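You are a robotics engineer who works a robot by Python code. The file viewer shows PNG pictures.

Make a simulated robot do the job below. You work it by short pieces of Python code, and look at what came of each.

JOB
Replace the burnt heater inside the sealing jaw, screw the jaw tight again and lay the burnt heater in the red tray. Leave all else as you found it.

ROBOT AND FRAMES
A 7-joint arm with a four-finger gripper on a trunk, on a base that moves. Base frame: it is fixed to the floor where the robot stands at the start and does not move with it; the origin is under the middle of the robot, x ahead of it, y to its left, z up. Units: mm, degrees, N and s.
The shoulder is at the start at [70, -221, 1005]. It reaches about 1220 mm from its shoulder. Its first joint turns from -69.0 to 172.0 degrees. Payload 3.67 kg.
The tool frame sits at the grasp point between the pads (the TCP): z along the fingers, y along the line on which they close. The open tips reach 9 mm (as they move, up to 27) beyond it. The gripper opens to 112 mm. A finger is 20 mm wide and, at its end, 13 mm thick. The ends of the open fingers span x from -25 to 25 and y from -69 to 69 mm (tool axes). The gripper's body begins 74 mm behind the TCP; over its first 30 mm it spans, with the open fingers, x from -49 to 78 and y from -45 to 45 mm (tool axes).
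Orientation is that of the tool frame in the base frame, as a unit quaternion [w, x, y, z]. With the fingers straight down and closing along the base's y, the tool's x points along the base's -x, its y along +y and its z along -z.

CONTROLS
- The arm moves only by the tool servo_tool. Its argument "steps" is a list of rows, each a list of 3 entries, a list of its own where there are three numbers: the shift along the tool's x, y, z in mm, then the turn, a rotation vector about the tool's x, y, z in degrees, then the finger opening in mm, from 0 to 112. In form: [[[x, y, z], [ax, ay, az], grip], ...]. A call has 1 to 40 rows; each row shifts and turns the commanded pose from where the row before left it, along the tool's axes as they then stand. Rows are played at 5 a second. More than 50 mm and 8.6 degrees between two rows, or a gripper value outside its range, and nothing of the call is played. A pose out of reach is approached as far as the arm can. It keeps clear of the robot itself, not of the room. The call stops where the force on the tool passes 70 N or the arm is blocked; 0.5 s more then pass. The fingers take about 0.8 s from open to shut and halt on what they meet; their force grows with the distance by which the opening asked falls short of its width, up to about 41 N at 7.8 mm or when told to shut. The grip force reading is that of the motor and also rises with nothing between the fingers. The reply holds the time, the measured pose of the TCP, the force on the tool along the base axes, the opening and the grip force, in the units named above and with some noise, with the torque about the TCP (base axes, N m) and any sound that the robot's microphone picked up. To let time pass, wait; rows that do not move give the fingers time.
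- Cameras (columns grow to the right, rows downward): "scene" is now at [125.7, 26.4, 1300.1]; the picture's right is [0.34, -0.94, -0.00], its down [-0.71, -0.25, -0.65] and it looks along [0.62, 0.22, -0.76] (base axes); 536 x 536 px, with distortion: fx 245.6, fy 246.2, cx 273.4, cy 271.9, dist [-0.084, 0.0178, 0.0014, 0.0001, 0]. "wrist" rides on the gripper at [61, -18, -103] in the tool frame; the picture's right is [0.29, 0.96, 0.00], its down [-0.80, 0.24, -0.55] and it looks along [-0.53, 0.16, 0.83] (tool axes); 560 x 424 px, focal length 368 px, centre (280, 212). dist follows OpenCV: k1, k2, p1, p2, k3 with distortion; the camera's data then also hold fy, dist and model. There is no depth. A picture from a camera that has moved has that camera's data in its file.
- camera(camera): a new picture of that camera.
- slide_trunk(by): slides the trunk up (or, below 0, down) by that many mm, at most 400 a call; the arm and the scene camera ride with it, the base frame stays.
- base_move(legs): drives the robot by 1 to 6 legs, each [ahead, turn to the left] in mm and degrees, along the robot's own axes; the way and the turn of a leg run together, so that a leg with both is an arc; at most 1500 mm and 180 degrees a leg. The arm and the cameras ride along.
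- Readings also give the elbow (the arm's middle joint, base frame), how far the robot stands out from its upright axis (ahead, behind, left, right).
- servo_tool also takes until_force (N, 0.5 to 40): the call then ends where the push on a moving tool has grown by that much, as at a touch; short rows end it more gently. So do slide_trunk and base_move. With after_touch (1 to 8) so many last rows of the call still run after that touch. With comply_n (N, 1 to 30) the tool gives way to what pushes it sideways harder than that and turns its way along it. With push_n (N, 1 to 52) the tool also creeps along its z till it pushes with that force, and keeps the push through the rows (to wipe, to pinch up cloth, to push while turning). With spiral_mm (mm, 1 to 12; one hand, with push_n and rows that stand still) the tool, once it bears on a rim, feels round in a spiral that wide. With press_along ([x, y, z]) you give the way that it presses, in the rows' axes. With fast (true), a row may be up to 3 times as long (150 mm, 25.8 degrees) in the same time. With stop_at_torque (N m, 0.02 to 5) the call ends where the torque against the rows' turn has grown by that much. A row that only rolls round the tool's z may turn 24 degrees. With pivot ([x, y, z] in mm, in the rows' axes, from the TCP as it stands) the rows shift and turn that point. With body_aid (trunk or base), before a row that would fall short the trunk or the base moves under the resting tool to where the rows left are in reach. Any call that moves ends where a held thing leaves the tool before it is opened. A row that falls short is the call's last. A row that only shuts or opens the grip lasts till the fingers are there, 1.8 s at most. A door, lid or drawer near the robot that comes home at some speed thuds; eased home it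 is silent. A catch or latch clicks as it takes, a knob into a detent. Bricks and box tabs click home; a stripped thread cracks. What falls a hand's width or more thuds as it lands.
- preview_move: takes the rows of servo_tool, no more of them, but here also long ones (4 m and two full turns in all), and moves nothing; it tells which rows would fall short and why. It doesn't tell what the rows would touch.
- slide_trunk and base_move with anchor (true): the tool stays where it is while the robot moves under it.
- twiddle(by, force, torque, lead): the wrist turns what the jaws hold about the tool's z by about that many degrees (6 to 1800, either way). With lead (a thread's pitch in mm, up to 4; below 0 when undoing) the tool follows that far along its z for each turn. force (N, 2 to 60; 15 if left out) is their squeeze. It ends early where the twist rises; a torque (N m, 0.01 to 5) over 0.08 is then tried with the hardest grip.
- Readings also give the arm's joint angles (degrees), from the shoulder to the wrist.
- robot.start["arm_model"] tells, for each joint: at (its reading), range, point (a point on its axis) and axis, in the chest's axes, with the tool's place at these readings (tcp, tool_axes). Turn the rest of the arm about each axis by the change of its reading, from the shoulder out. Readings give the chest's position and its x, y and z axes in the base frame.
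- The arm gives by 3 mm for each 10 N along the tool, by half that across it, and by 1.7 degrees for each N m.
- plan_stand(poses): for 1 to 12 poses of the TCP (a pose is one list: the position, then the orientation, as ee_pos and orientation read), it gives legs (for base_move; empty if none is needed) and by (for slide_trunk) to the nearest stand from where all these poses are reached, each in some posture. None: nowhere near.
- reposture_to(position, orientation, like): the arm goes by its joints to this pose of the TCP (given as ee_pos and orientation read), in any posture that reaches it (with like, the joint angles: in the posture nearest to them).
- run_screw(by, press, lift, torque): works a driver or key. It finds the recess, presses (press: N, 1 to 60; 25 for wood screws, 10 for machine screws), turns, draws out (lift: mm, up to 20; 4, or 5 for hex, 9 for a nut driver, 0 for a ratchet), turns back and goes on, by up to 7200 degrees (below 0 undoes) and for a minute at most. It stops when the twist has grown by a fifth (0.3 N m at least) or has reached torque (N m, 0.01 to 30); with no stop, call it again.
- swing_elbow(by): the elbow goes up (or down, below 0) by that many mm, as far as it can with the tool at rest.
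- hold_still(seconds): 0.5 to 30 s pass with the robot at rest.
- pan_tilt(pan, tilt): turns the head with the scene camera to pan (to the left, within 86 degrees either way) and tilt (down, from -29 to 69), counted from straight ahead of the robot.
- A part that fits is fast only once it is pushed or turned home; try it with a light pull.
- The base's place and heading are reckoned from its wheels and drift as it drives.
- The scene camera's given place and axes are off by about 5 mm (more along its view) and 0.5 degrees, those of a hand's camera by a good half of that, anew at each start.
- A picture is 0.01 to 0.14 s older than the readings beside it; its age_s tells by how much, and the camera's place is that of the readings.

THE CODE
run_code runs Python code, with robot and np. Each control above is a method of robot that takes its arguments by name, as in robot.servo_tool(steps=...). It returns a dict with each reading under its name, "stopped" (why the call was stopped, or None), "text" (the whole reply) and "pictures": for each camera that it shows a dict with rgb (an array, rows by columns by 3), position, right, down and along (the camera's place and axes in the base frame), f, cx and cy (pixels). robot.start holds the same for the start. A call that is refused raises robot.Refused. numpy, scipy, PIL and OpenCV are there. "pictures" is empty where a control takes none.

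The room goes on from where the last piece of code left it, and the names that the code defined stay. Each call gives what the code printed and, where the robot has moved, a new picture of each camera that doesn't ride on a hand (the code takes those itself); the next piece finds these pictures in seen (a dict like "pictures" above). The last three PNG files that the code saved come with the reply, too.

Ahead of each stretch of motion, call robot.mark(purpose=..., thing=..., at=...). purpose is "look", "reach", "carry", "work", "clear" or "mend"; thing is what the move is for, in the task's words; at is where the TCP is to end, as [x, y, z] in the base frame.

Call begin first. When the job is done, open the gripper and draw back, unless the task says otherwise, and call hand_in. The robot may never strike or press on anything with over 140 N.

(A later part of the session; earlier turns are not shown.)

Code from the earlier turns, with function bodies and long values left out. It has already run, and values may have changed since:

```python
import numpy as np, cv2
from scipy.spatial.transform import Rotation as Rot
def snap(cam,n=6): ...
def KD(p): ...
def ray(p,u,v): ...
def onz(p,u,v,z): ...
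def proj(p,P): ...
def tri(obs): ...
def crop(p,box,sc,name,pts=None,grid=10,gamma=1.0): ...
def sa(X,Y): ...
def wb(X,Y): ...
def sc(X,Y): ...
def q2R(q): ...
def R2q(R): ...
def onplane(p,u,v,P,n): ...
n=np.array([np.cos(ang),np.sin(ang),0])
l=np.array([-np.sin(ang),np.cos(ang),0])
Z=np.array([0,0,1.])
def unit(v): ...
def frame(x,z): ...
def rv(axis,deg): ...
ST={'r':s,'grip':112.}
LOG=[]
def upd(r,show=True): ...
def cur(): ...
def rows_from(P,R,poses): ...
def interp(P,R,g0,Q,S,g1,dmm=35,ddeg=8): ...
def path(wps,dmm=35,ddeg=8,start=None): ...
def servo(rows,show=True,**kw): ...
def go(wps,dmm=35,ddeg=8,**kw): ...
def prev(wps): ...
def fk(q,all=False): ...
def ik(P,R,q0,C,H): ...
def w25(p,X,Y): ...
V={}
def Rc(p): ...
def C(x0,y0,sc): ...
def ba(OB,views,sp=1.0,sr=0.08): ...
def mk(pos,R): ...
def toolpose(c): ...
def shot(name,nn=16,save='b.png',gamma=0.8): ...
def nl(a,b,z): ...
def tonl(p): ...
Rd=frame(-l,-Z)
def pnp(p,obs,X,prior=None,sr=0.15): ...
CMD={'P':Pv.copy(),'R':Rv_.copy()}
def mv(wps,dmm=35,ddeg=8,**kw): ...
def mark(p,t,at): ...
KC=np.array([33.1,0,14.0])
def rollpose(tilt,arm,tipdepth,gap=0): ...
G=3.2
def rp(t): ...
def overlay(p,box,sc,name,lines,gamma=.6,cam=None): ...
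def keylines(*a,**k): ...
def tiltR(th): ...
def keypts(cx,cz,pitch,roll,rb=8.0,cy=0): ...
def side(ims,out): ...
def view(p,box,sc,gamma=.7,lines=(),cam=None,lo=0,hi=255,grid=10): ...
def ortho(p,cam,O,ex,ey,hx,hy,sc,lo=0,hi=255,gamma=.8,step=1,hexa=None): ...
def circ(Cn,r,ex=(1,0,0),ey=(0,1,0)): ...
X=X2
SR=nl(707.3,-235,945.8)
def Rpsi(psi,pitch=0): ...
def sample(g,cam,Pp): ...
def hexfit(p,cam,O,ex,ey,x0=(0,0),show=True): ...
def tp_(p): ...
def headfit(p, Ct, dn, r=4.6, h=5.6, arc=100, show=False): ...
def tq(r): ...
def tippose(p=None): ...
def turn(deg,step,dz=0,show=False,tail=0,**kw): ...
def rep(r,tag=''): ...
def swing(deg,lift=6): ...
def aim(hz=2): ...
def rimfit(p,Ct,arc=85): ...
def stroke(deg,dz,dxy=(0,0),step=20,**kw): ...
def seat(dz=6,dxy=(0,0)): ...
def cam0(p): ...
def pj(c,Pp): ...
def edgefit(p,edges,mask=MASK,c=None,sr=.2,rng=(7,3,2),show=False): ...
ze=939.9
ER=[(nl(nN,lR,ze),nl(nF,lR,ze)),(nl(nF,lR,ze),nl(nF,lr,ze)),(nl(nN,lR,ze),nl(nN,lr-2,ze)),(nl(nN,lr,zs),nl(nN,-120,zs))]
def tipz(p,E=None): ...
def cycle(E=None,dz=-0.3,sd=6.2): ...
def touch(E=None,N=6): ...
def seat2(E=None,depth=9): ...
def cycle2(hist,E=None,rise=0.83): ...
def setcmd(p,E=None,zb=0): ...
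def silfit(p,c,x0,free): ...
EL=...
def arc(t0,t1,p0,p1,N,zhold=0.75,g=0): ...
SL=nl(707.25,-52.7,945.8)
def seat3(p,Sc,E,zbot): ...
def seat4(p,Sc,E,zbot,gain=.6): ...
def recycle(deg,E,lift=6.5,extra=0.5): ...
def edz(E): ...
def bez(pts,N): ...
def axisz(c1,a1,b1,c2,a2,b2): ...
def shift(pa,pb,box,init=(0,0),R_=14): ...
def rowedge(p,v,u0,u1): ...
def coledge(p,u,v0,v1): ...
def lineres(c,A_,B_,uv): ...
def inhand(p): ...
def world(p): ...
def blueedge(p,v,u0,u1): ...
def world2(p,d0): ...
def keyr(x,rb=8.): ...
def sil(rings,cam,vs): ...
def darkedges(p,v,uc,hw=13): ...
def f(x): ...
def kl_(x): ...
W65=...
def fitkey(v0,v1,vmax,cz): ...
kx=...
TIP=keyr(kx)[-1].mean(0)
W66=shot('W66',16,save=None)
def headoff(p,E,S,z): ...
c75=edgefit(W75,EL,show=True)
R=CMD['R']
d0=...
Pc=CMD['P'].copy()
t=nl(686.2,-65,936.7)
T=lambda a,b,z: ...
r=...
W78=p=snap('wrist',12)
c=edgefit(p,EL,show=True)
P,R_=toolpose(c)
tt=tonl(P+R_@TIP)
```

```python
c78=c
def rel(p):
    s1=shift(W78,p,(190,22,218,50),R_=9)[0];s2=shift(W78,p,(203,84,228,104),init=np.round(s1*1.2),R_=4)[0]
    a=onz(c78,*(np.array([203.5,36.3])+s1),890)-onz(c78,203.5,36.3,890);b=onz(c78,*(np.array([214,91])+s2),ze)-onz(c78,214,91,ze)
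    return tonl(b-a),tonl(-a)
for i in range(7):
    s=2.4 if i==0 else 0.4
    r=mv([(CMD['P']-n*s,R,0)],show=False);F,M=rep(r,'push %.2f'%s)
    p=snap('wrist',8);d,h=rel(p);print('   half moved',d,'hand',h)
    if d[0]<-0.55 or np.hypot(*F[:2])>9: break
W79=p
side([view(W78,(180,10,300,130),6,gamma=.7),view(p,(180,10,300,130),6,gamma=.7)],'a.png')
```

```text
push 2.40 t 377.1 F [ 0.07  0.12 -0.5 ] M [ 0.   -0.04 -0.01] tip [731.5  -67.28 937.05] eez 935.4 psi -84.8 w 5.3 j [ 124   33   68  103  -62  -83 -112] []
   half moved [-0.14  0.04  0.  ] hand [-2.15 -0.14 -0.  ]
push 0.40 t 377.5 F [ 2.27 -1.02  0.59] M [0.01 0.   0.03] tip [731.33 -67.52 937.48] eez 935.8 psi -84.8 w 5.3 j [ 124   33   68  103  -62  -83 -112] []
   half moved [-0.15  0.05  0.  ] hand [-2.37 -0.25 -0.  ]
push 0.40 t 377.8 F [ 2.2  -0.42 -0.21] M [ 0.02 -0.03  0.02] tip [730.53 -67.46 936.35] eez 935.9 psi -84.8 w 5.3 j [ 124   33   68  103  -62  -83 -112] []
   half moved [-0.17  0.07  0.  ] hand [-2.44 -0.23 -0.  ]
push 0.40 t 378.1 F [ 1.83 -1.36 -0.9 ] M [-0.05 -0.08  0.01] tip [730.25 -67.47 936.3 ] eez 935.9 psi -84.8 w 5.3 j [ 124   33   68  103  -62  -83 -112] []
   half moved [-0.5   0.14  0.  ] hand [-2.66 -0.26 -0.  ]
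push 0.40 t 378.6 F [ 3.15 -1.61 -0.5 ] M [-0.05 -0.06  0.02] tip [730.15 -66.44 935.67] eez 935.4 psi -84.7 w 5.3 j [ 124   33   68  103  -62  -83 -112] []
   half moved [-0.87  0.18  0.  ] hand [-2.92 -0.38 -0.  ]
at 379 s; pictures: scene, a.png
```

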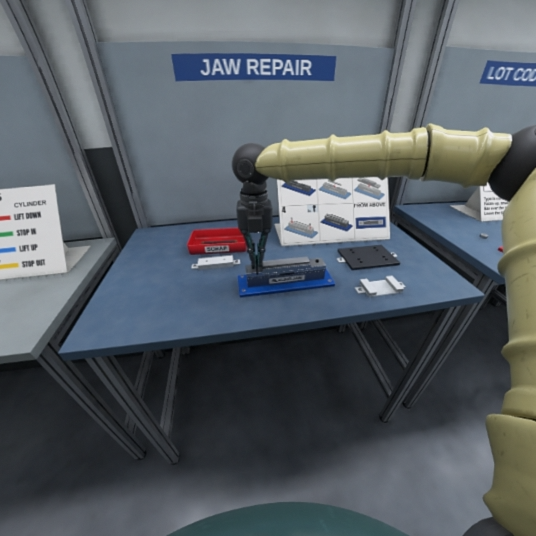

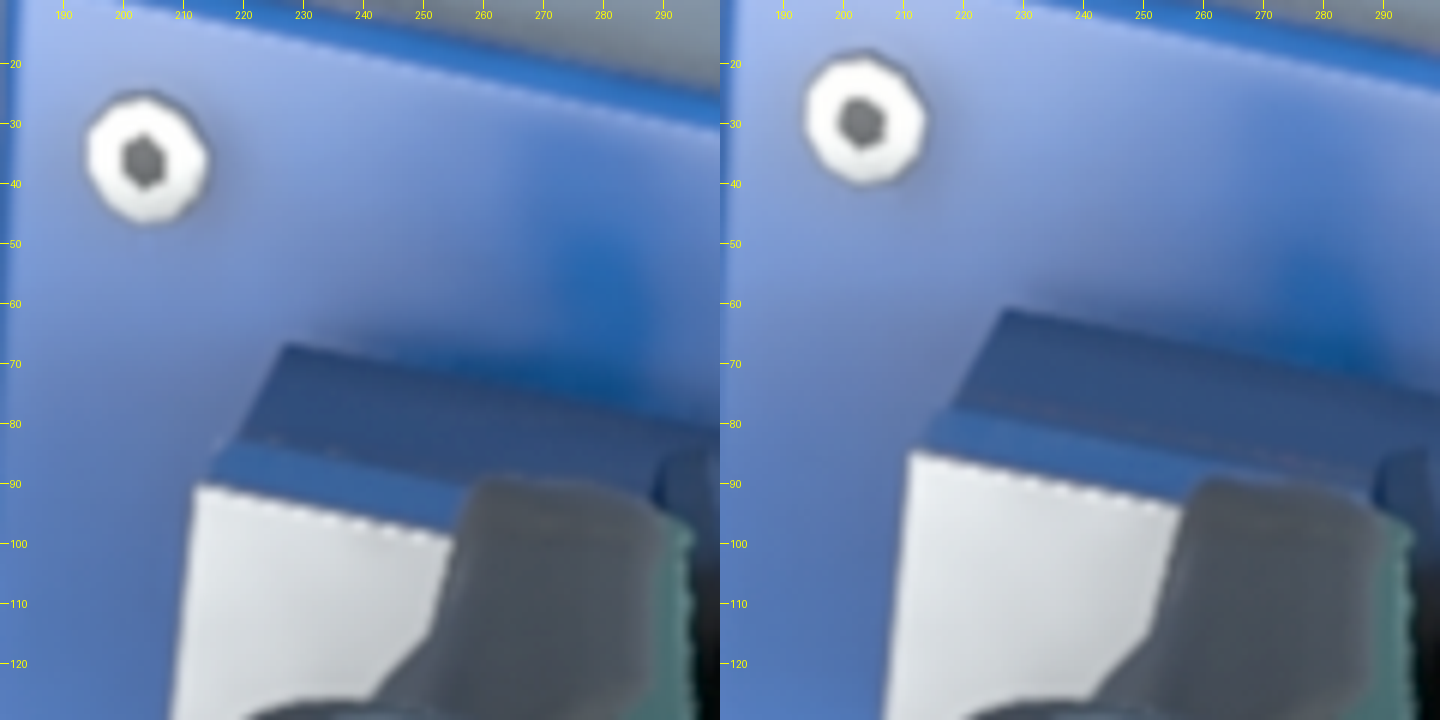

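```python
c79=edgefit(W79,EL);P,R=toolpose(c79);CMD['P']=P-n*0.7;CMD['R']=Rpsi(-84.8);t0=CMD['P']+CMD['R']@TIP;print(tonl(t0))
ScL=SL*[1,1,0]-n*0.2-l*0.5;t1=ScL+Z*957.5
mark('work','left screw of the jaw',t1-Z*10-Rpsi(-116)@TIP)
ts=[t0+n*3.5+Z*4,t0+n*2+Z*15,t0-n*6+l*3+Z*22,t1+n*8-l*4+Z*3.5,t1+n*2-l*1+Z*1.5,t1];ps=[-86,-93,-100,-107,-113,-116]
r=mv([(t-Rpsi(a)@TIP,Rpsi(a),0) for t,a in zip(ts,ps)],show=False);rep(r)
W80=shot('W80',16,save=None)
c80=edgefit(W80,EL,show=True);P,R=toolpose(c80);print('tip',tonl(P+R@TIP))
Ct=R.T@(ScL+Z*952-P);d,pts,s=rimfit(W80,Ct);print(d,s,'=> offset',Ct[:2]+d-TIP[:2],'head',tonl(P+R@(Ct+np.r_[d,0]))-tonl(SL))
side([view(W80,(270,60,330,125),10,gamma=.5,lines=[pts]+kl_(kx)[-1:]),view(W66,(270,60,330,125),10,gamma=.5),view(W80,(220,0,380,160),4,gamma=.7,lines=[np.array(e) for e in EL],cam=c80)],'a.png')
```

```text
[729.75 -65.5  937.6 ]
 t 380.1 F [-0.63 -0.09  0.1 ] M [-0.03  0.02 -0.03] tip [707.15 -55.12 956.59] eez 955.3 psi -116.1 w 5.3 j [ 123   35   73  105  -63  -86 -140] []
W80 cam in tool [  61.91  -16.59 -102.34]
edgefit [-1.61  1.98  2.16  0.02  0.04 -0.01] 57 {0: (24, -0.0), 1: (26, -0.0), 2: (7, -0.05)}
tip [706.27 -52.6  958.75]
[ 0.69 -0.49] 0.3832922073514998 => offset [1.15 0.4 ] head [0.21 0.25 6.2 ]
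at 380 s; pictures: scene, a.png
```

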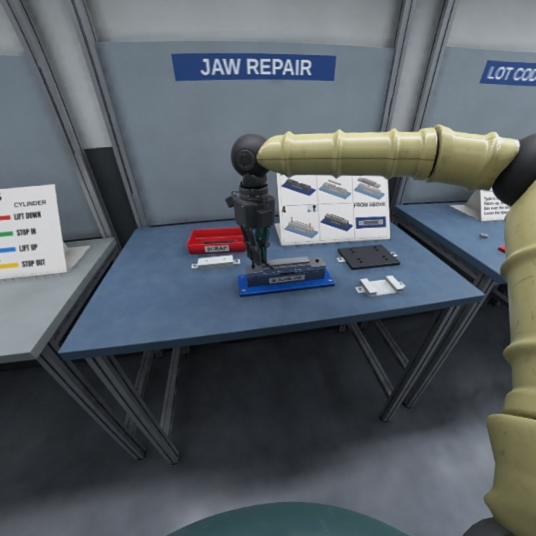

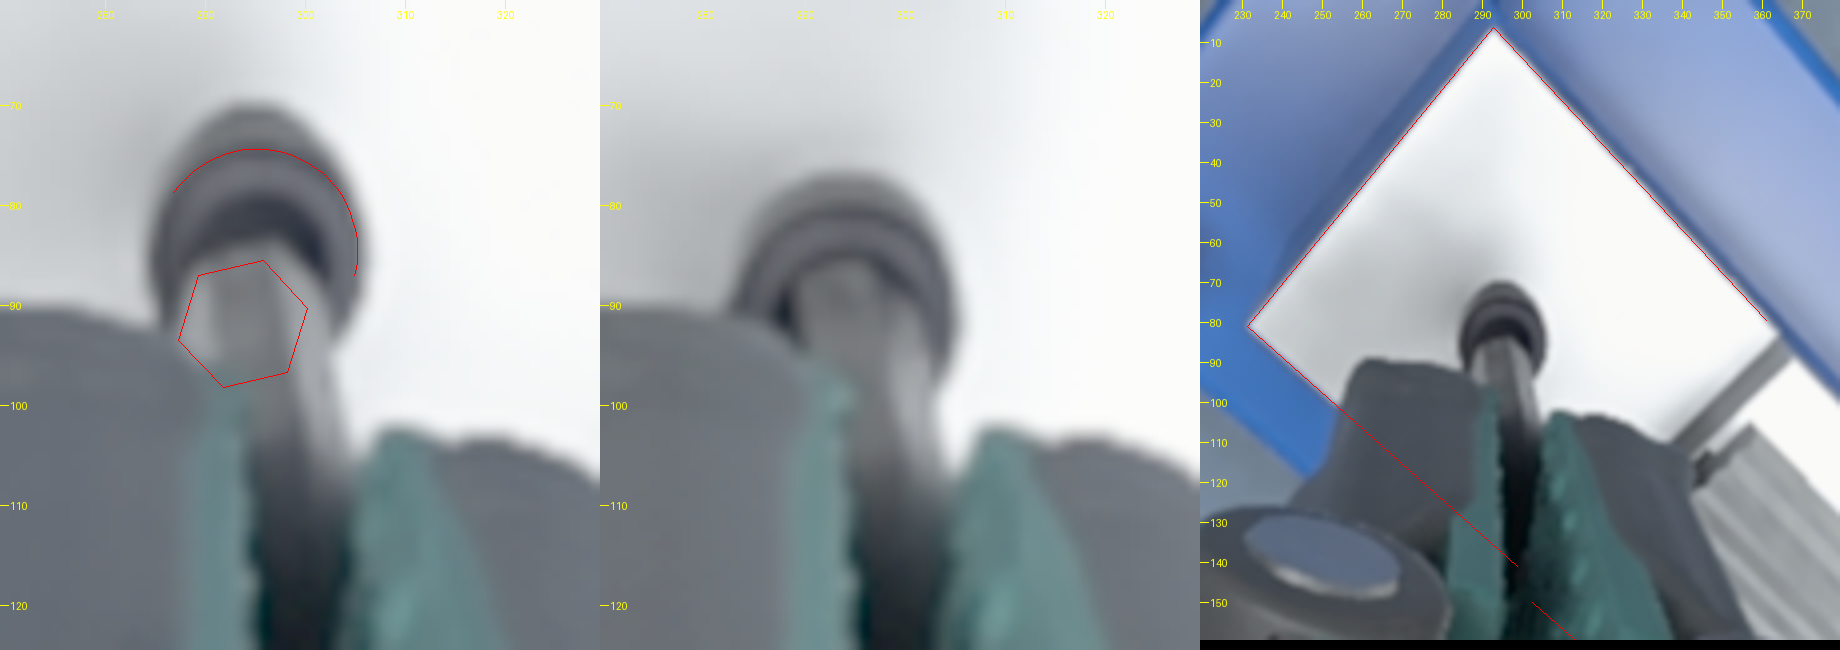

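```python
side([view(W65,(222,285,256,320),16,gamma=.6),view(W80,(222,285,256,320),16,gamma=.6),view(W80,(280,72,312,107),16,gamma=.6)],'a.png')
print(shift(W65,W80,(228,296,246,314),R_=8))
```

```text
(array([-0.12, -0.71]), np.float64(0.09513092842455935))
at 380 s; pictures: a.png
```

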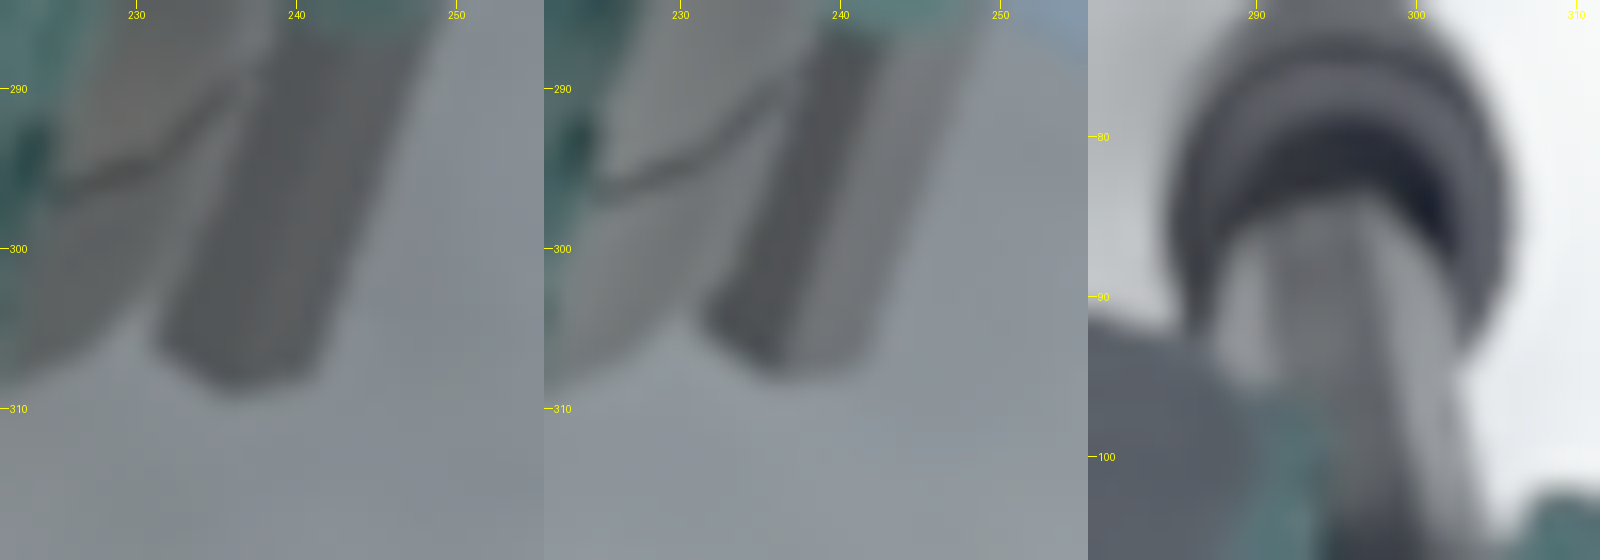

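```python
TIP=np.array([21.05,0.05,48.6]);PV=[float(x) for x in TIP]
r=servo([[[.3,.1,2.5],[0,0,0],0],[[0,0,2],[0,0,0],0]]+[[[0,0,1.7],[0,0,0],0]]*3,show=False);F,M=rep(r,'seat')
t=edz(EL)
if t[2]<951.7 and abs(F[2])<10:
    F,M=stroke(303,0.83,dxy=np.clip(F[:2]*0.12,-.6,.6),stop_at_torque=0.2);zl=edz(EL)[2]
p=V['last'];side([view(p,(270,60,330,125),10,gamma=.5),view(p,(200,0,400,160),4,gamma=.7)],'a.png')
```

```text
seat t 381.3 F [-0.34 -0.52 -2.  ] M [-0.01  0.07  0.01] tip [707.71 -54.47 947.65] eez 947.1 psi -116.0 w 5.3 j [ 122   35   74  106  -64  -86 -140] []
edgefit [-0.57  1.46  2.66  0.02  0.02 -0.01] 57 {0: (24, -0.0), 1: (26, 0.01), 2: (7, -0.05)}
   tip by edges [707.65 -52.82 950.3 ]
stroke z=945.83 t 385.0 F [ 1.15 -2.02 -4.08] M [-0.01  0.08  0.04] tip [706.02 -53.44 946.52] eez 945.1 psi -173.0 w 5.3 j [156   2  18 104  -9 -54 118] []
edgefit [ 0.33  1.16  3.65  0.02 -0.02 -0.04] 62 {0: (24, -0.02), 1: (15, 0.02), 2: (23, 0.03)}
   tip by edges [706.78 -52.45 950.17]
at 385 s; pictures: scene, a.png
```

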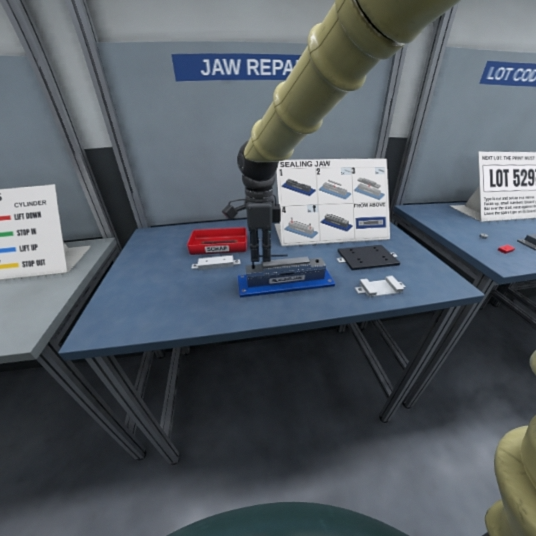

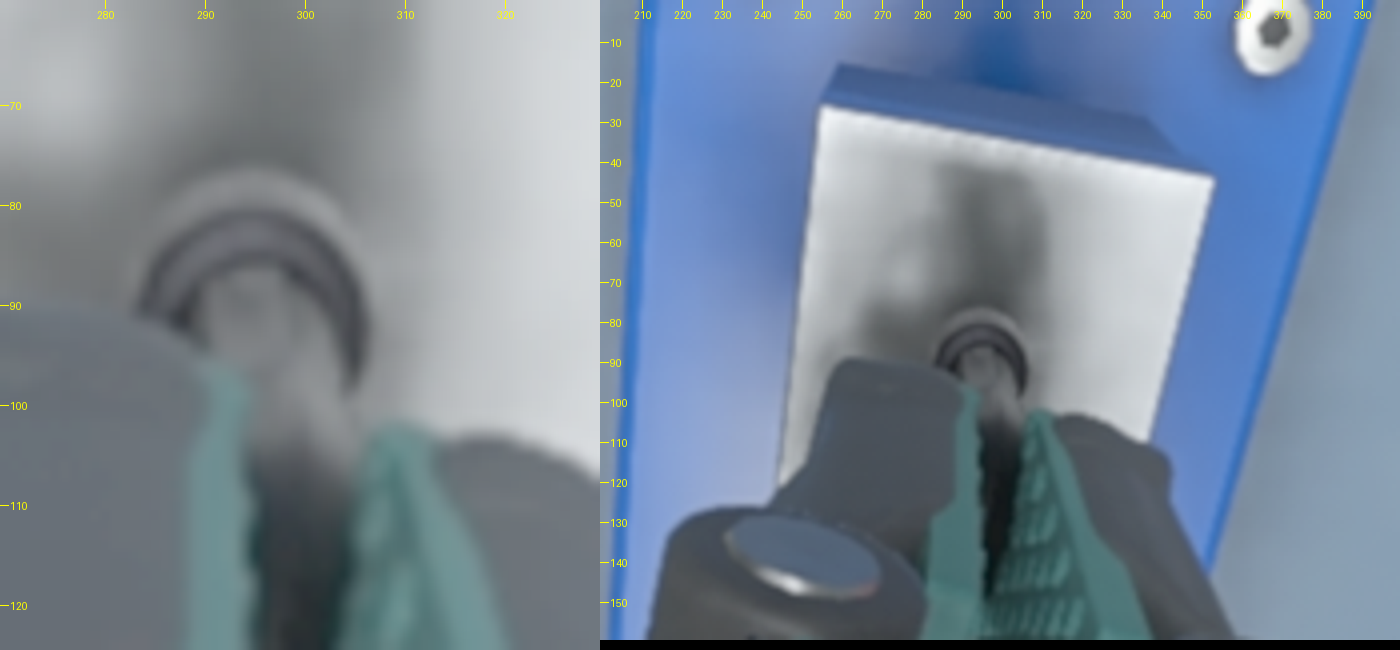

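```python
for i in range(3):
    t,F=recycle(-303,EL,lift=8.5,extra=-0.3)
    if t is None or abs(F[2])>10 or t[2]>zl+1.3: print('not seated');break
    F,M=stroke(303,0.83,dxy=np.clip(F[:2]*0.12,-.6,.6),stop_at_torque=0.2);zn=edz(EL)[2];dz=zl-zn;zl=zn
    if ST['r']['stopped'] or dz<0.3: print('dz',dz);break
```

```text
seat t 389.7 F [-0.22  0.19 -3.  ] M [ 0.02  0.05 -0.01] tip [707.52 -54.88 946.9 ] eez 945.7 psi -115.9 w 5.3 j [ 122   35   74  106  -64  -86 -139] []
edgefit [-0.7   1.83  2.58  0.02  0.03 -0.01] 57 {0: (24, -0.01), 1: (26, 0.02), 2: (7, -0.05)}
   tip by edges [707.47 -52.84 949.47]
stroke z=945.00 t 393.3 F [-0.34  0.75 -5.5 ] M [0.03 0.   0.  ] tip [706.84 -53.87 946.82] eez 944.6 psi -172.8 w 5.3 j [156   3  19 104 -12 -54 121] []
edgefit [-0.48  1.12  2.28  0.02  0.01  0.11] 62 {0: (24, 0.02), 1: (15, 0.01), 2: (23, -0.07)}
   tip by edges [706.88 -52.57 949.09]
seat t 397.9 F [-0.19 -0.52 -2.9 ] M [-0.04  0.09 -0.03] tip [707.1  -55.37 945.85] eez 945.5 psi -116.0 w 5.3 j [ 121   35   75  106  -65  -87 -139] []
edgefit [-0.43  2.22  2.97  0.02  0.02  0.02] 57 {0: (24, -0.0), 1: (26, 0.01), 2: (7, -0.03)}
   tip by edges [707.47 -53.08 948.8 ]
stroke z=944.17 t 401.5 F [-0.23 -0.58 -6.4 ] M [-0.01 -0.07 -0.04] tip [708.19 -54.47 946.64] eez 943.7 psi -173.0 w 5.3 j [155   4  20 104 -14 -55 123] []
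edgefit [-1.92  1.15  2.07  0.02  0.03  0.15] 62 {0: (24, -0.01), 1: (15, 0.02), 2: (23, -0.02)}
   tip by edges [706.85 -52.6  948.69]
seat t 406.1 F [-1.16  1.94 -6.91] M [-0.04 -0.02 -0.  ] tip [706.98 -54.6  945.56] eez 944.1 psi -115.8 w 5.3 j [ 120   35   76  106  -66  -87 -138] []
edgefit [-0.28  1.59  2.43  0.02  0.01 -0.02] 57 {0: (24, -0.02), 1: (26, -0.0), 2: (7, -0.02)}
   tip by edges [707.26 -52.95 947.98]
stroke z=943.34 t 409.7 F [-1.25 -0.22 -6.61] M [-0.08  0.03 -0.01] tip [706.25 -53.57 944.48] eez 942.4 psi -173.5 w 5.3 j [155   6  21 104 -16 -55 124] []
edgefit [ 0.15  0.94  3.08  0.02 -0.01  0.12] 62 {0: (24, -0.0), 1: (15, 0.02), 2: (23, -0.01)}
   tip by edges [706.85 -52.68 947.55]
at 410 s; pictures: scene
```

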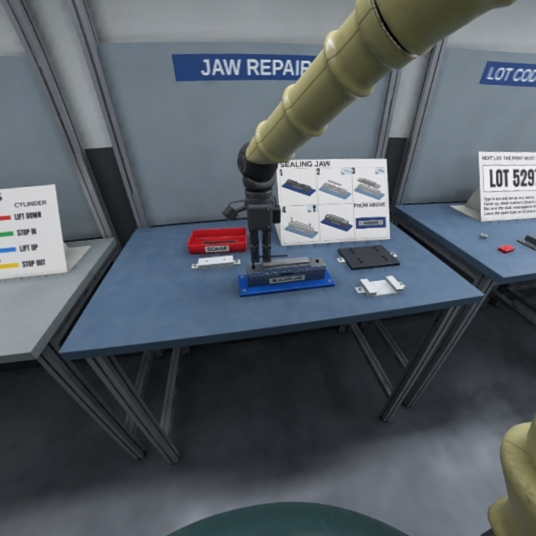

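```python
t,F=recycle(-303,EL,lift=8.5,extra=-0.5)
if t is not None and abs(F[2])<10 and t[2]<zl+1.3:
    F,M=stroke(303,0.83,dxy=np.clip(F[:2]*0.12,-.6,.6),step=16,stop_at_torque=0.2);zl=edz(EL)[2]
print(ST['r']["joints allow a turn about the tool's z of"])
```

```text
seat t 414.5 F [-1.28  0.63 -6.91] M [-0.07  0.01 -0.01] tip [707.75 -55.4  945.18] eez 943.4 psi -115.8 w 5.3 j [ 120   36   76  106  -66  -88 -138] []
edgefit [-1.19  1.93  2.13  0.02  0.03  0.02] 57 {0: (24, -0.0), 1: (26, 0.03), 2: (7, -0.06)}
   tip by edges [707.28 -53.1  947.31]
stroke z=942.51 t 418.6 F [1.18 0.1  0.72] M [-0.04  0.07  0.01] tip [707.18 -54.28 944.3 ] eez 942.1 psi 154.3 w 5.3 j [150  13  30 102 -28 -59 101] ['stopped in row 19: the torque grew by the amount asked; the commanded pose is now the measured one']
edgefit [-1.22  0.67  1.96  0.03 -0.04  0.05] 116 {0: (24, 0.01), 1: (7, 0.05), 2: (26, 0.07), 3: (59, -0.06)}
   tip by edges [706.42 -53.14 946.28]
[100.0, -300.0]
at 419 s; pictures: scene
```

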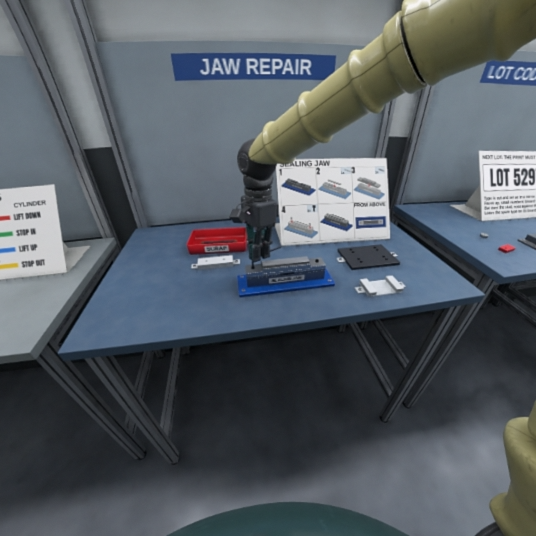

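```python
r,F,M=turn(14,7,dz=1.6)
for i in range(5):
    if r['stopped'] or M[2]<-0.62: break
    r,F,M=turn(8,4)
edz(EL);p=V['last'];side([view(p,(270,60,330,125),10,gamma=.5),view(p,(200,0,400,330),3,gamma=.7)],'a.png')
```

```text
t 419.4 F [ 0.28  2.93 -2.58] M [ 0.23  0.05 -0.44] tip [706.62 -54.43 944.74] psi 167.7 [0.39 0.92] w 5.3 j7 111.5 []
t 420.0 F [-1.09 -0.2  -2.22] M [ 0.02  0.01 -0.59] tip [707.09 -54.3  945.33] psi 175.3 [0.33 0.93] w 5.3 j7 117.0 []
t 420.7 F [-0.9   1.14 -7.11] M [ 0.12 -0.02 -0.67] tip [706.69 -54.67 944.04] psi -177.2 [0.26 0.91] w 5.3 j7 123.3 []
edgefit [-0.73  1.56  3.2   0.02  0.02  0.02] 62 {0: (24, 0.01), 1: (14, 0.01), 2: (24, 0.02)}
   tip by edges [706.54 -52.88 947.23]
at 421 s; pictures: scene, a.png
```

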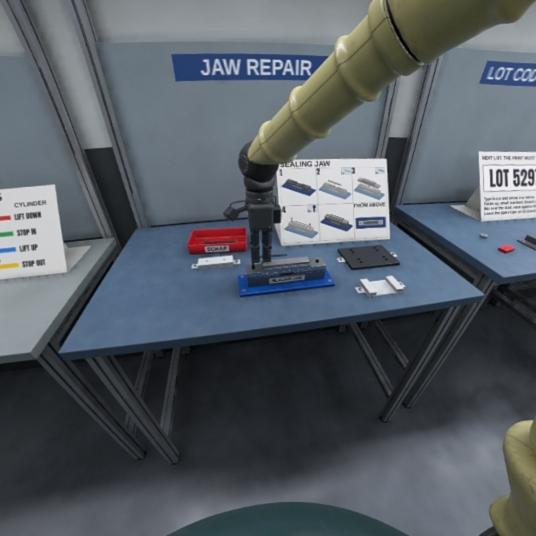

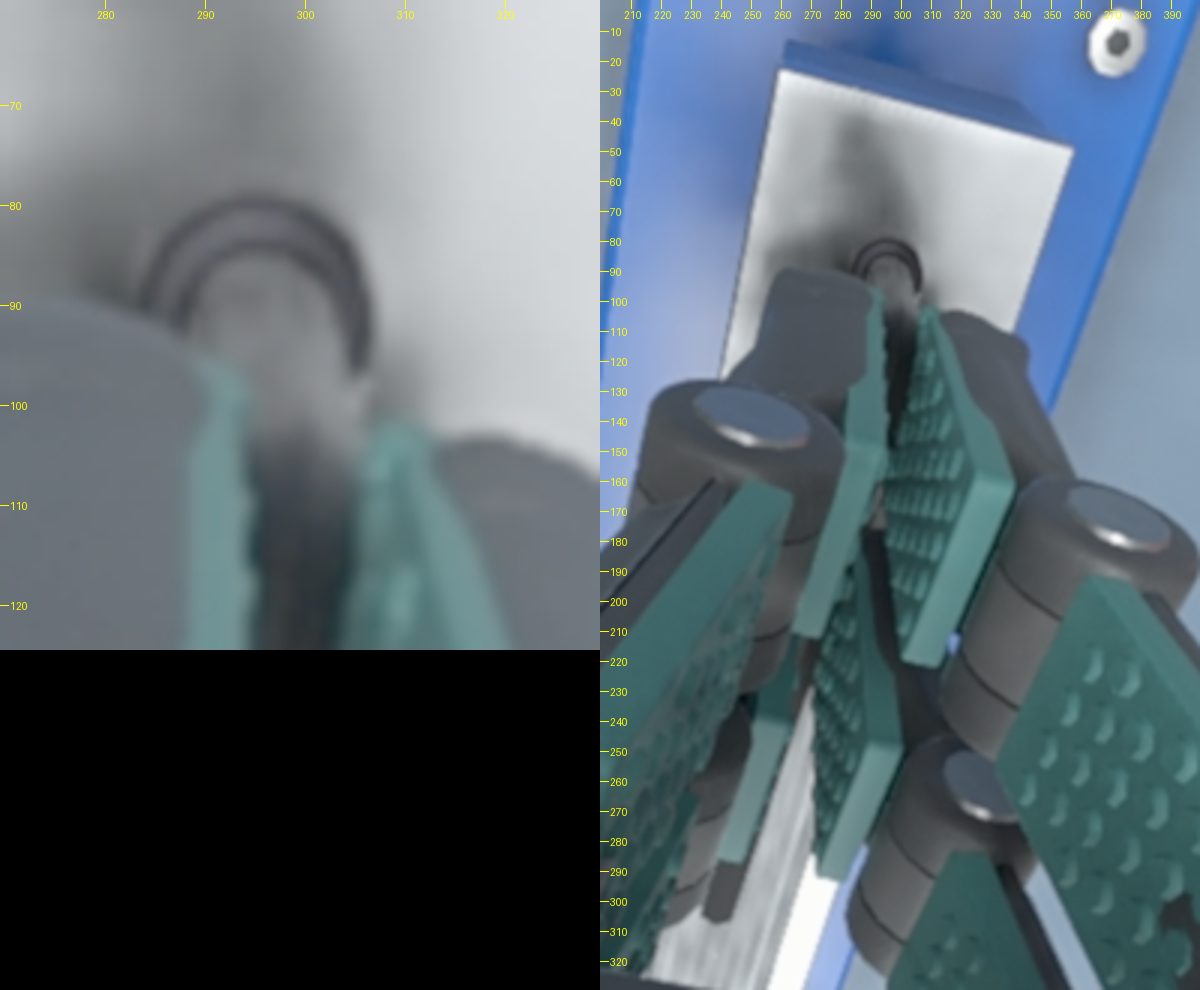

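```python
r=servo([[[0,0,-1],[0,0,-5],0],[[0,0,-3],[0,0,-1],0],[[0,0,-5],[0,0,0],0]],show=False,pivot=PV);rep(r,'out')
p=snap('wrist',8);c=edgefit(p,EL,show=True);P,R=toolpose(c);t0=P+R@TIP;print(tonl(t0))
if t0[2]>951.5:
    CMD['P'],CMD['R']=P,tp_(p)[1]
    ScR=SR*[1,1,0]+n*.3;te=ScR+Z*956
    mark('work','right screw of the jaw',te-Z*9-Rpsi(-113)@TIP)
    pts=bez([t0,t0+Z*30,nl(705,-140,975),te+Z*28,te],16);w=[]
    for i,q in enumerate(pts):
        u=min(1,(i+1)/15);Rr=Rpsi(177-290*u);w.append((q-Rr@TIP,Rr,0))
    r=mv(w,dmm=60,ddeg=20.5,fast=True,show=False);rep(r)
    W81=shot('W81',16,save=None)
    c81=edgefit(W81,ER,show=True);P,R=toolpose(c81);print('tip',tonl(P+R@TIP))
    Ct=R.T@(ScR+Z*947-P);d,pts,s=rimfit(W81,Ct);print(d,s,'=> offset',Ct[:2]+d-TIP[:2],'head',tonl(P+R@(Ct+np.r_[d,0]))-tonl(SR))
    side([view(W81,(270,60,330,125),10,gamma=.5,lines=[pts]+kl_(kx)[-1:]),view(W81,(220,0,380,160),4,gamma=.7,lines=[np.array(e) for e in ER],cam=c81)],'a.png')
```

```text
out t 421.7 F [-0.71  0.68 -0.31] M [ 0.05  0.07 -0.01] tip [707.14 -55.18 951.41] eez 950.4 psi 178.3 w 5.3 j [154   9  25 103 -21 -57 120] []
edgefit [-0.75  1.92  2.89  0.02  0.01 -0.02] 64 {0: (24, 0.0), 1: (14, 0.02), 2: (26, -0.02)}
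[707.1  -53.06 954.28]
 t 425.4 F [1.29 0.68 0.19] M [ 0.02 -0.09 -0.  ] tip [ 709.35 -236.92  953.49] eez 951.8 psi -112.8 w 5.3 j [ 125   52   70  108  -67  -92 -150] []
W81 cam in tool [  61.17  -16.93 -102.91]
edgefit [-0.57 -0.66  2.23  0.    0.02  0.08] 75 {0: (9, 0.0), 1: (26, -0.02), 2: (10, -0.06), 3: (30, 0.03)}
tip [ 708.59 -237.35  955.72]
[ 0.77 -0.39] 0.3826020169416092 => offset [ 0.84 -2.92] head [0.86 0.65 1.2 ]
at 425 s; pictures: scene, a.png
```

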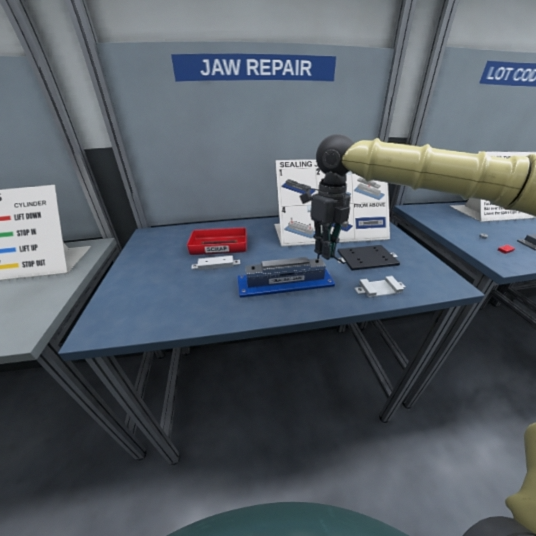

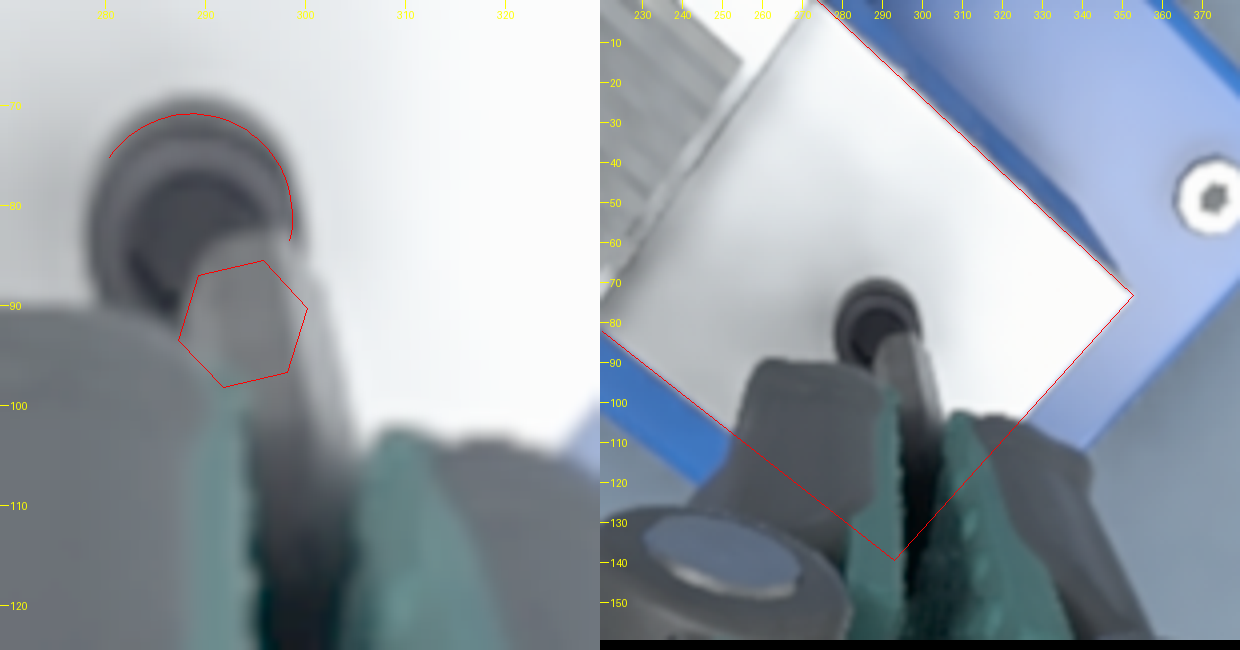

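```python
TIP=np.array([21.3,0.1,48.6]);PV=[float(x) for x in TIP]
r=servo([[[.1,-2.2,1.2],[0,0,0],0],[[0,-.8,1.4],[0,0,0],0]],show=False)
p=snap('wrist',8);c=edgefit(p,ER);P2,R2=toolpose(c);Hd=P+R@(Ct+np.r_[d,0]-[.45,0,0]);e=R2.T@(Hd-P2)-TIP;print(e)
r=servo([[[float(e[0]),float(e[1]),1.2],[0,0,0],0]]+[[[0,0,float(e[2]-1.2+1.0)/3],[0,0,0],0]]*3,show=False);F,M=rep(r,'seat')
t=edz(ER)
if t[2]<948.5 and abs(F[2])<10:
    F,M=stroke(300,0.83,dxy=np.clip(F[:2]*0.12,-.6,.6),step=16,stop_at_torque=0.2);zl=edz(ER)[2]
p=V['last'];side([view(p,(270,60,330,125),10,gamma=.5),view(p,(200,0,400,160),4,gamma=.7)],'a.png')
print(ST['r']["joints allow a turn about the tool's z of"])
```

```text
[0.2  0.05 6.17]
seat t 427.2 F [ 1.1   2.16 -3.7 ] M [-0.    0.05 -0.01] tip [ 707.43 -234.51  945.32] eez 942.3 psi -112.5 w 5.3 j [ 125   52   70  109  -68  -91 -149] []
edgefit [ 0.31 -0.11  2.08  0.03 -0.    0.13] 75 {0: (8, 0.01), 1: (27, -0.02), 2: (8, -0.07), 3: (32, 0.03)}
   tip by edges [ 707.78 -234.73  947.38]
stroke z=941.68 t 431.2 F [-1.25  1.35 -0.51] M [-0.02  0.03  0.01] tip [ 706.5  -234.44  943.4 ] eez 943.2 psi 145.5 w 5.3 j [149  35  31 104 -47 -69  92] ['stopped in row 18: the torque grew by the amount asked; the commanded pose is now the measured one']
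edgefit [ 0.51 -0.55  2.69 -0.01 -0.02  0.01] 42 {0: (8, -0.01), 1: (8, -0.06), 2: (26, -0.0)}
   tip by edges [ 706.83 -235.18  946.11]
[140.0, -280.0]
at 431 s; pictures: scene, a.png
```

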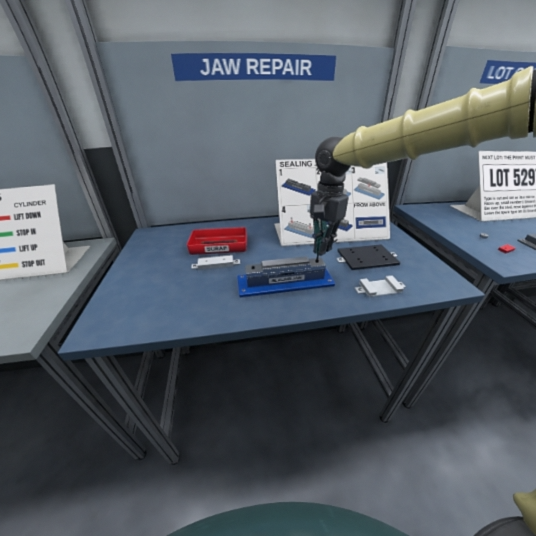

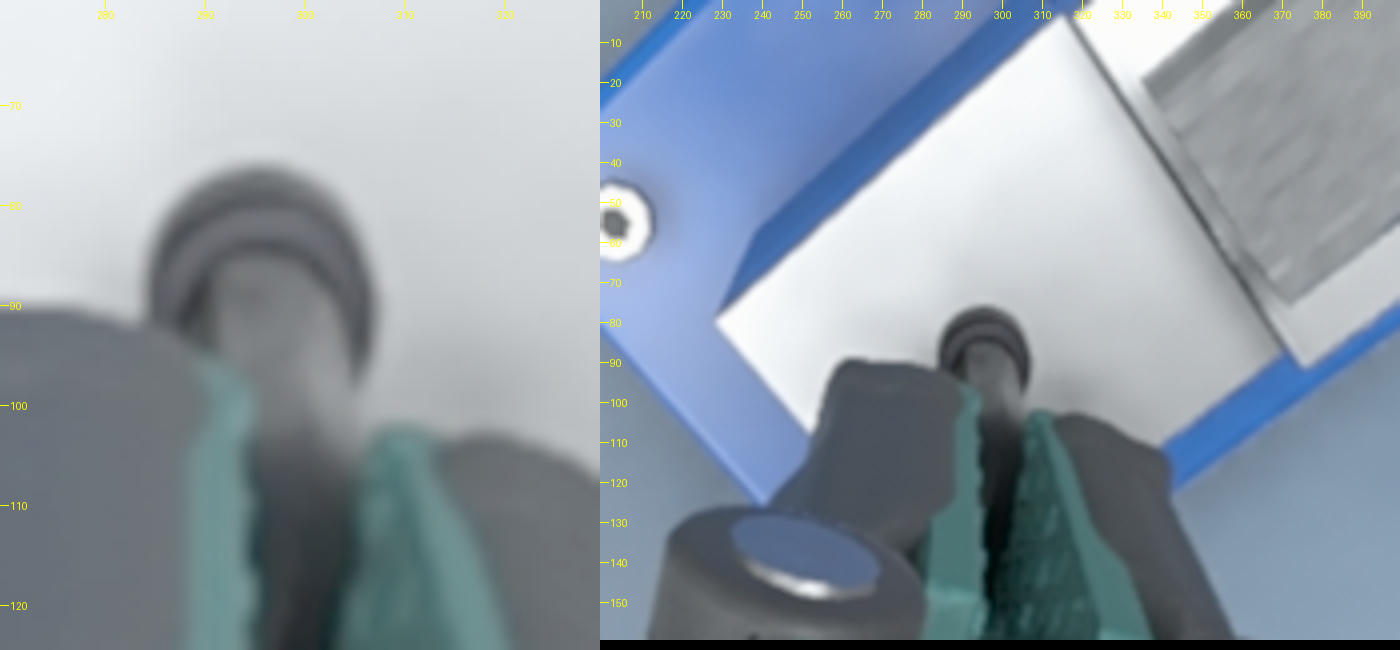

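```python
r,F,M=turn(24,6,dz=1.6)
for i in range(4):
    if r['stopped'] or M[2]<-0.66: break
    r,F,M=turn(float(np.clip((0.72+M[2])/0.015,4,10)),5)
edz(ER);p=V['last'];side([view(p,(270,60,330,125),10,gamma=.5),view(p,(200,0,400,330),3,gamma=.7)],'a.png')
for k,v in X.items(): print(k,tonl(v))
print(KC,G)
print([(i,x['t'],x['width'],x['grip_force']) for i,x in enumerate(LOG[:32])])
```

```text
t 432.4 F [-2.74  0.61 -3.72] M [ 0.07  0.18 -0.51] tip [ 707.46 -233.3   944.75] psi 168.3 [0.13 0.52] w 5.3 j7 111.9 []
t 433.1 F [-1.55  2.47 -3.42] M [ 0.16  0.06 -0.65] tip [ 707.62 -233.65  944.48] psi 178.0 [0.22 0.58] w 5.3 j7 120.4 []
t 433.6 F [-3.39  2.64 -3.63] M [ 0.16  0.21 -0.73] tip [ 707.07 -233.81  944.22] psi -177.6 [0.2  0.47] w 5.3 j7 123.9 []
edgefit [-0.12 -0.05  2.89 -0.01 -0.01  0.01] 42 {1: (16, -0.0), 2: (25, 0.01), 3: (1, 0.35)}
   tip by edges [ 706.97 -233.84  947.12]
bsFR [ 740.54 -266.85  895.13]
bsNR [ 675.83 -267.07  895.76]
jFR [ 727.42 -254.95  939.81]
jNR [ 686.87 -255.23  940.02]
jfr [ 727.3  -210.51  939.67]
jnr [ 687.63 -210.42  939.87]
kmark [ 614.75 -404.17  901.68]
ktip [ 610.67 -357.09  900.64]
plL [ 786.43 -349.09  887.01]
rLiF [ 662.68 -375.49  895.56]
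rLiN [ 602.98 -375.83  896.08]
rLoF [ 662.79 -353.57  895.61]
rLoN [ 602.4  -353.52  895.32]
rRiF [ 663.02 -435.96  895.55]
rRiN [ 602.7  -436.08  895.44]
rRoN [ 602.93 -457.91  895.16]
stepFR [ 726.79 -210.23  947.34]
stepNR [ 687.63 -210.19  947.87]
tLF [ 644.92 -331.19  883.06]
tLN [ 620.37 -331.62  883.65]
[33.1  0.  14. ] 3.2
[(0, 1.6, 112.0, 0.0), (1, 3.0, 112.0, 0.1), (2, 5.3, 98.7, 0.1), (3, 7.1, 80.7, 0.1), (4, 8.8, 17.6, 0.2), (5, 10.6, 12.5, 0.0), (6, 11.3, 5.7, 39.9), (7, 12.5, 0.1, 29.6), (8, 14.0, 49.6, 0.1), (9, 15.1, 15.0, 0.1), (10, 16.3, 15.0, 0.0), (11, 17.1, 5.5, 38.8), (12, 18.1, 5.5, 39.1), (13, 19.5, 5.5, 38.9), (14, 20.8, 5.5, 38.9), (15, 21.5, 5.5, 38.8), (16, 22.0, 15.9, 0.0), (17, 23.3, 19.2, 0.1), (18, 24.2, 13.6, 0.0), (19, 24.8, 6.2, 39.5), (20, 25.4, 6.2, 14.7), (21, 28.1, 6.2, 15.3), (22, 30.4, 5.7, 15.4), (23, 32.4, 5.1, 14.7), (24, 34.0, 5.1, 14.1), (25, 34.9, 5.1, 14.2), (26, 35.5, 7.6, 0.2), (27, 36.6, 7.6, 0.1), (28, 37.3, 5.3, 39.4), (29, 40.0, 5.3, 39.3), (30, 41.2, 5.3, 39.2), (31, 91.5, 5.3, 39.1)]
at 434 s; pictures: scene, a.png
```

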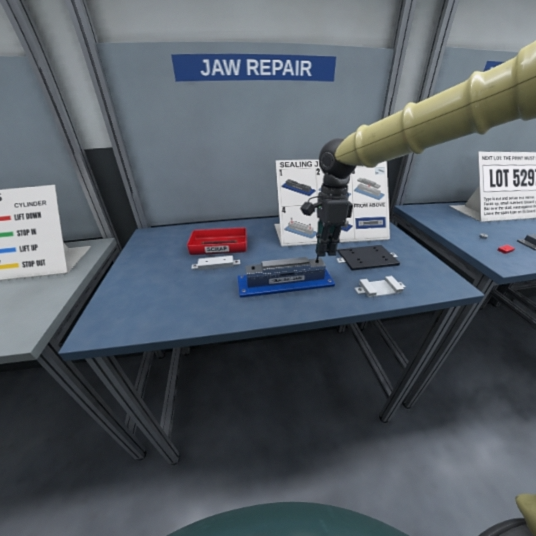

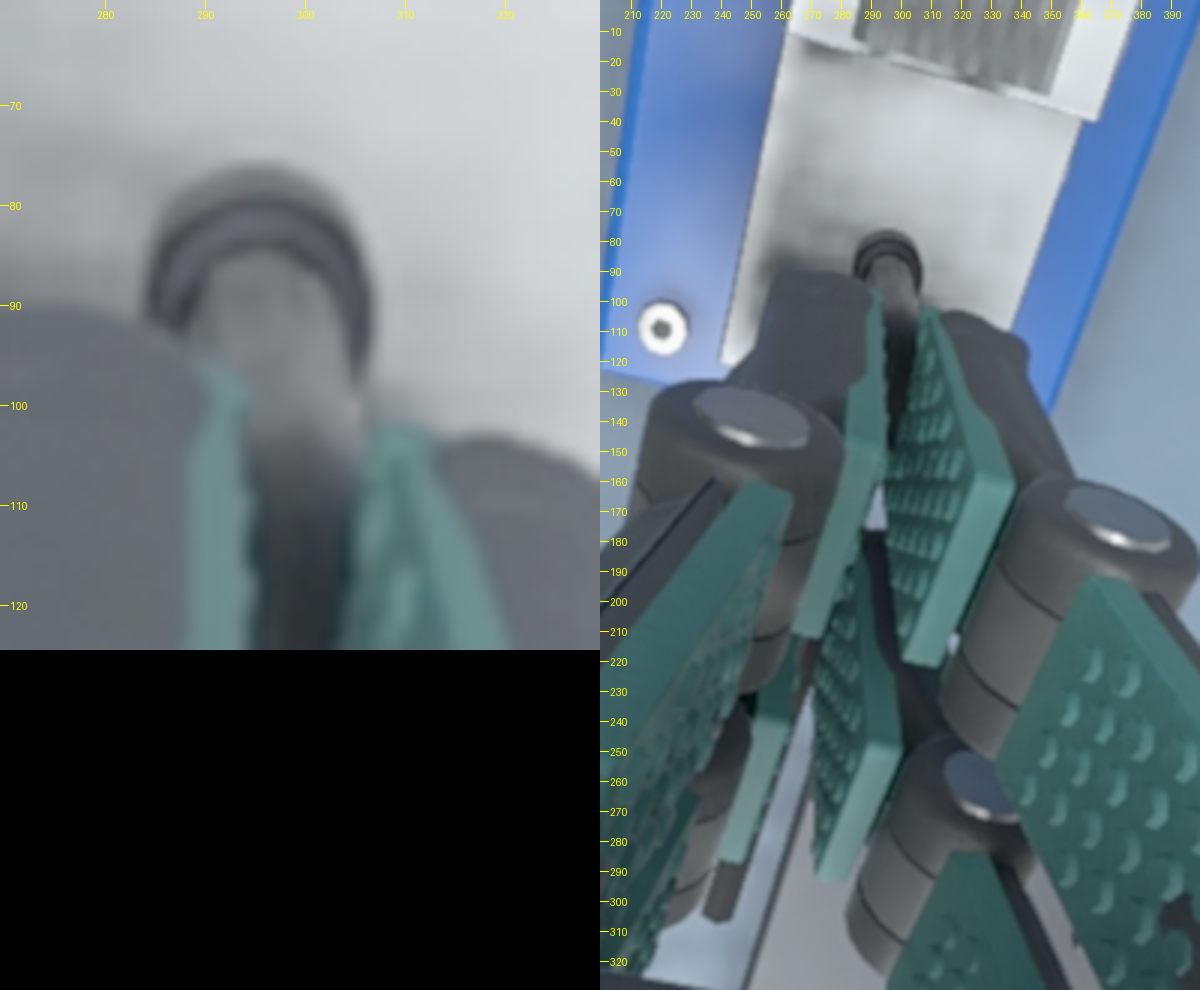

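```python
Rz2=rv(Z,2.5);Rflat=np.array([Rz2@-l,-Z,Rz2@n]).T;print(np.linalg.det(Rflat))
Cflat=nl(618.5,-448,898.1);KCn=np.array([21.1,0,15.5])
A_=Cflat+Rflat@[-92.5,0,0];B_=Cflat+Rflat@[0,0,33.1];hg=unit(B_-A_)
def stand(th):
    for s in (1,-1):
        Q=rv(hg,s*th);Cn=A_+Q@(Cflat-A_)
        if Cn[2]>Cflat[2]: return Cn-Q@Rflat@KCn,Q@Rflat
PS,RS=stand(58);print(tonl(A_),tonl(B_),tonl(PS),'z axis',tonl(RS[:,2]),'x axis',tonl(RS[:,0]))
away=unit(np.cross(hg,Z));away*=-np.sign(away@n);print('away',tonl(away))
for x in (25,5,-5,-25): print(x,tonl(PS+RS@[x,15.6,26.6]),tonl(PS+RS@[x,2.6,26.6]), 'knuckle',tonl(PS+RS@[x,26,-12]))
# path
p=V['last'];P,R=tp_(p);t0=P+R@TIP+Z*7.5
tl=Rot.from_matrix(RS@Rd.T);zs_=RS[:,2];ax=np.cross(-Z,zs_);ang=np.degrees(np.arcsin(np.linalg.norm(ax)));ax=unit(ax)
psiS=np.degrees(Rot.from_matrix(Rd.T@rv(ax,-ang)@RS).as_rotvec())[2];print(ang,psiS)
def topath(t0,psi0):
    te=PS+RS@TIP+Z*12;pts=bez([t0,t0+Z*35,nl(680,-360,985),te+Z*35,te],16);w=[]
    for i,q in enumerate(pts):
        u=min(1,(i+1)/14);v=np.clip((i-4)/10,0,1);Rr=rv(ax,ang*v)@Rpsi(psi0+(psiS-psi0)*u);w.append((q-Rr@TIP,Rr,0))
    return w
w=topath(t0,177);print(np.round([np.r_[tonl(a+b@TIP),tonl(a+b@[-71.5,0,15.5])] for a,b,_ in w]));prev(w)
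```

```text
1.0
[ 614.47 -355.59  898.1 ] [ 651.57 -446.56  898.1 ] [ 618.92 -420.73  930.88] z axis [ 0.59 -0.12 -0.8 ] x axis [ 0.19 -0.94  0.29]
away [-0.93 -0.38  0.  ]
25 [ 627.1  -452.5   908.51] [ 637.31 -448.33  915.4 ] knuckle [ 596.19 -451.06  933.82]
5 [ 623.29 -433.71  902.8 ] [ 633.5  -429.55  909.69] knuckle [ 592.38 -432.28  928.11]
-5 [ 621.39 -424.32  899.94] [ 631.6  -420.16  906.83] knuckle [ 590.48 -422.88  925.25]
-25 [ 617.58 -405.54  894.23] [ 627.79 -401.37  901.12] knuckle [ 586.67 -404.1   919.54]
37.01608594101808 -16.491840367647445
[[ 707. -235.  956.  734. -324.  990.]
 [ 706. -238.  962.  753. -318.  995.]
 [ 704. -246.  967.  769. -312. 1000.]
 [ 701. -259.  971.  780. -307. 1004.]
 [ 697. -276.  974.  786. -304. 1007.]
 [ 692. -297.  974.  783. -304. 1013.]
 [ 686. -322.  973.  773. -305. 1017.]
 [ 680. -348.  969.  757. -309. 1016.]
 [ 673. -373.  963.  736. -314. 1010.]
 [ 667. -395.  955.  713. -320. 1000.]
 [ 661. -414.  947.  687. -327.  985.]
 [ 657. -428.  938.  661. -334.  967.]
 [ 654. -438.  929.  637. -342.  947.]
 [ 653. -443.  922.  616. -352.  925.]
 [ 652. -446.  915.  615. -355.  915.]
 [ 652. -447.  910.  614. -355.  910.]]
every row is in reach
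at 434 s; pictures: scene
```

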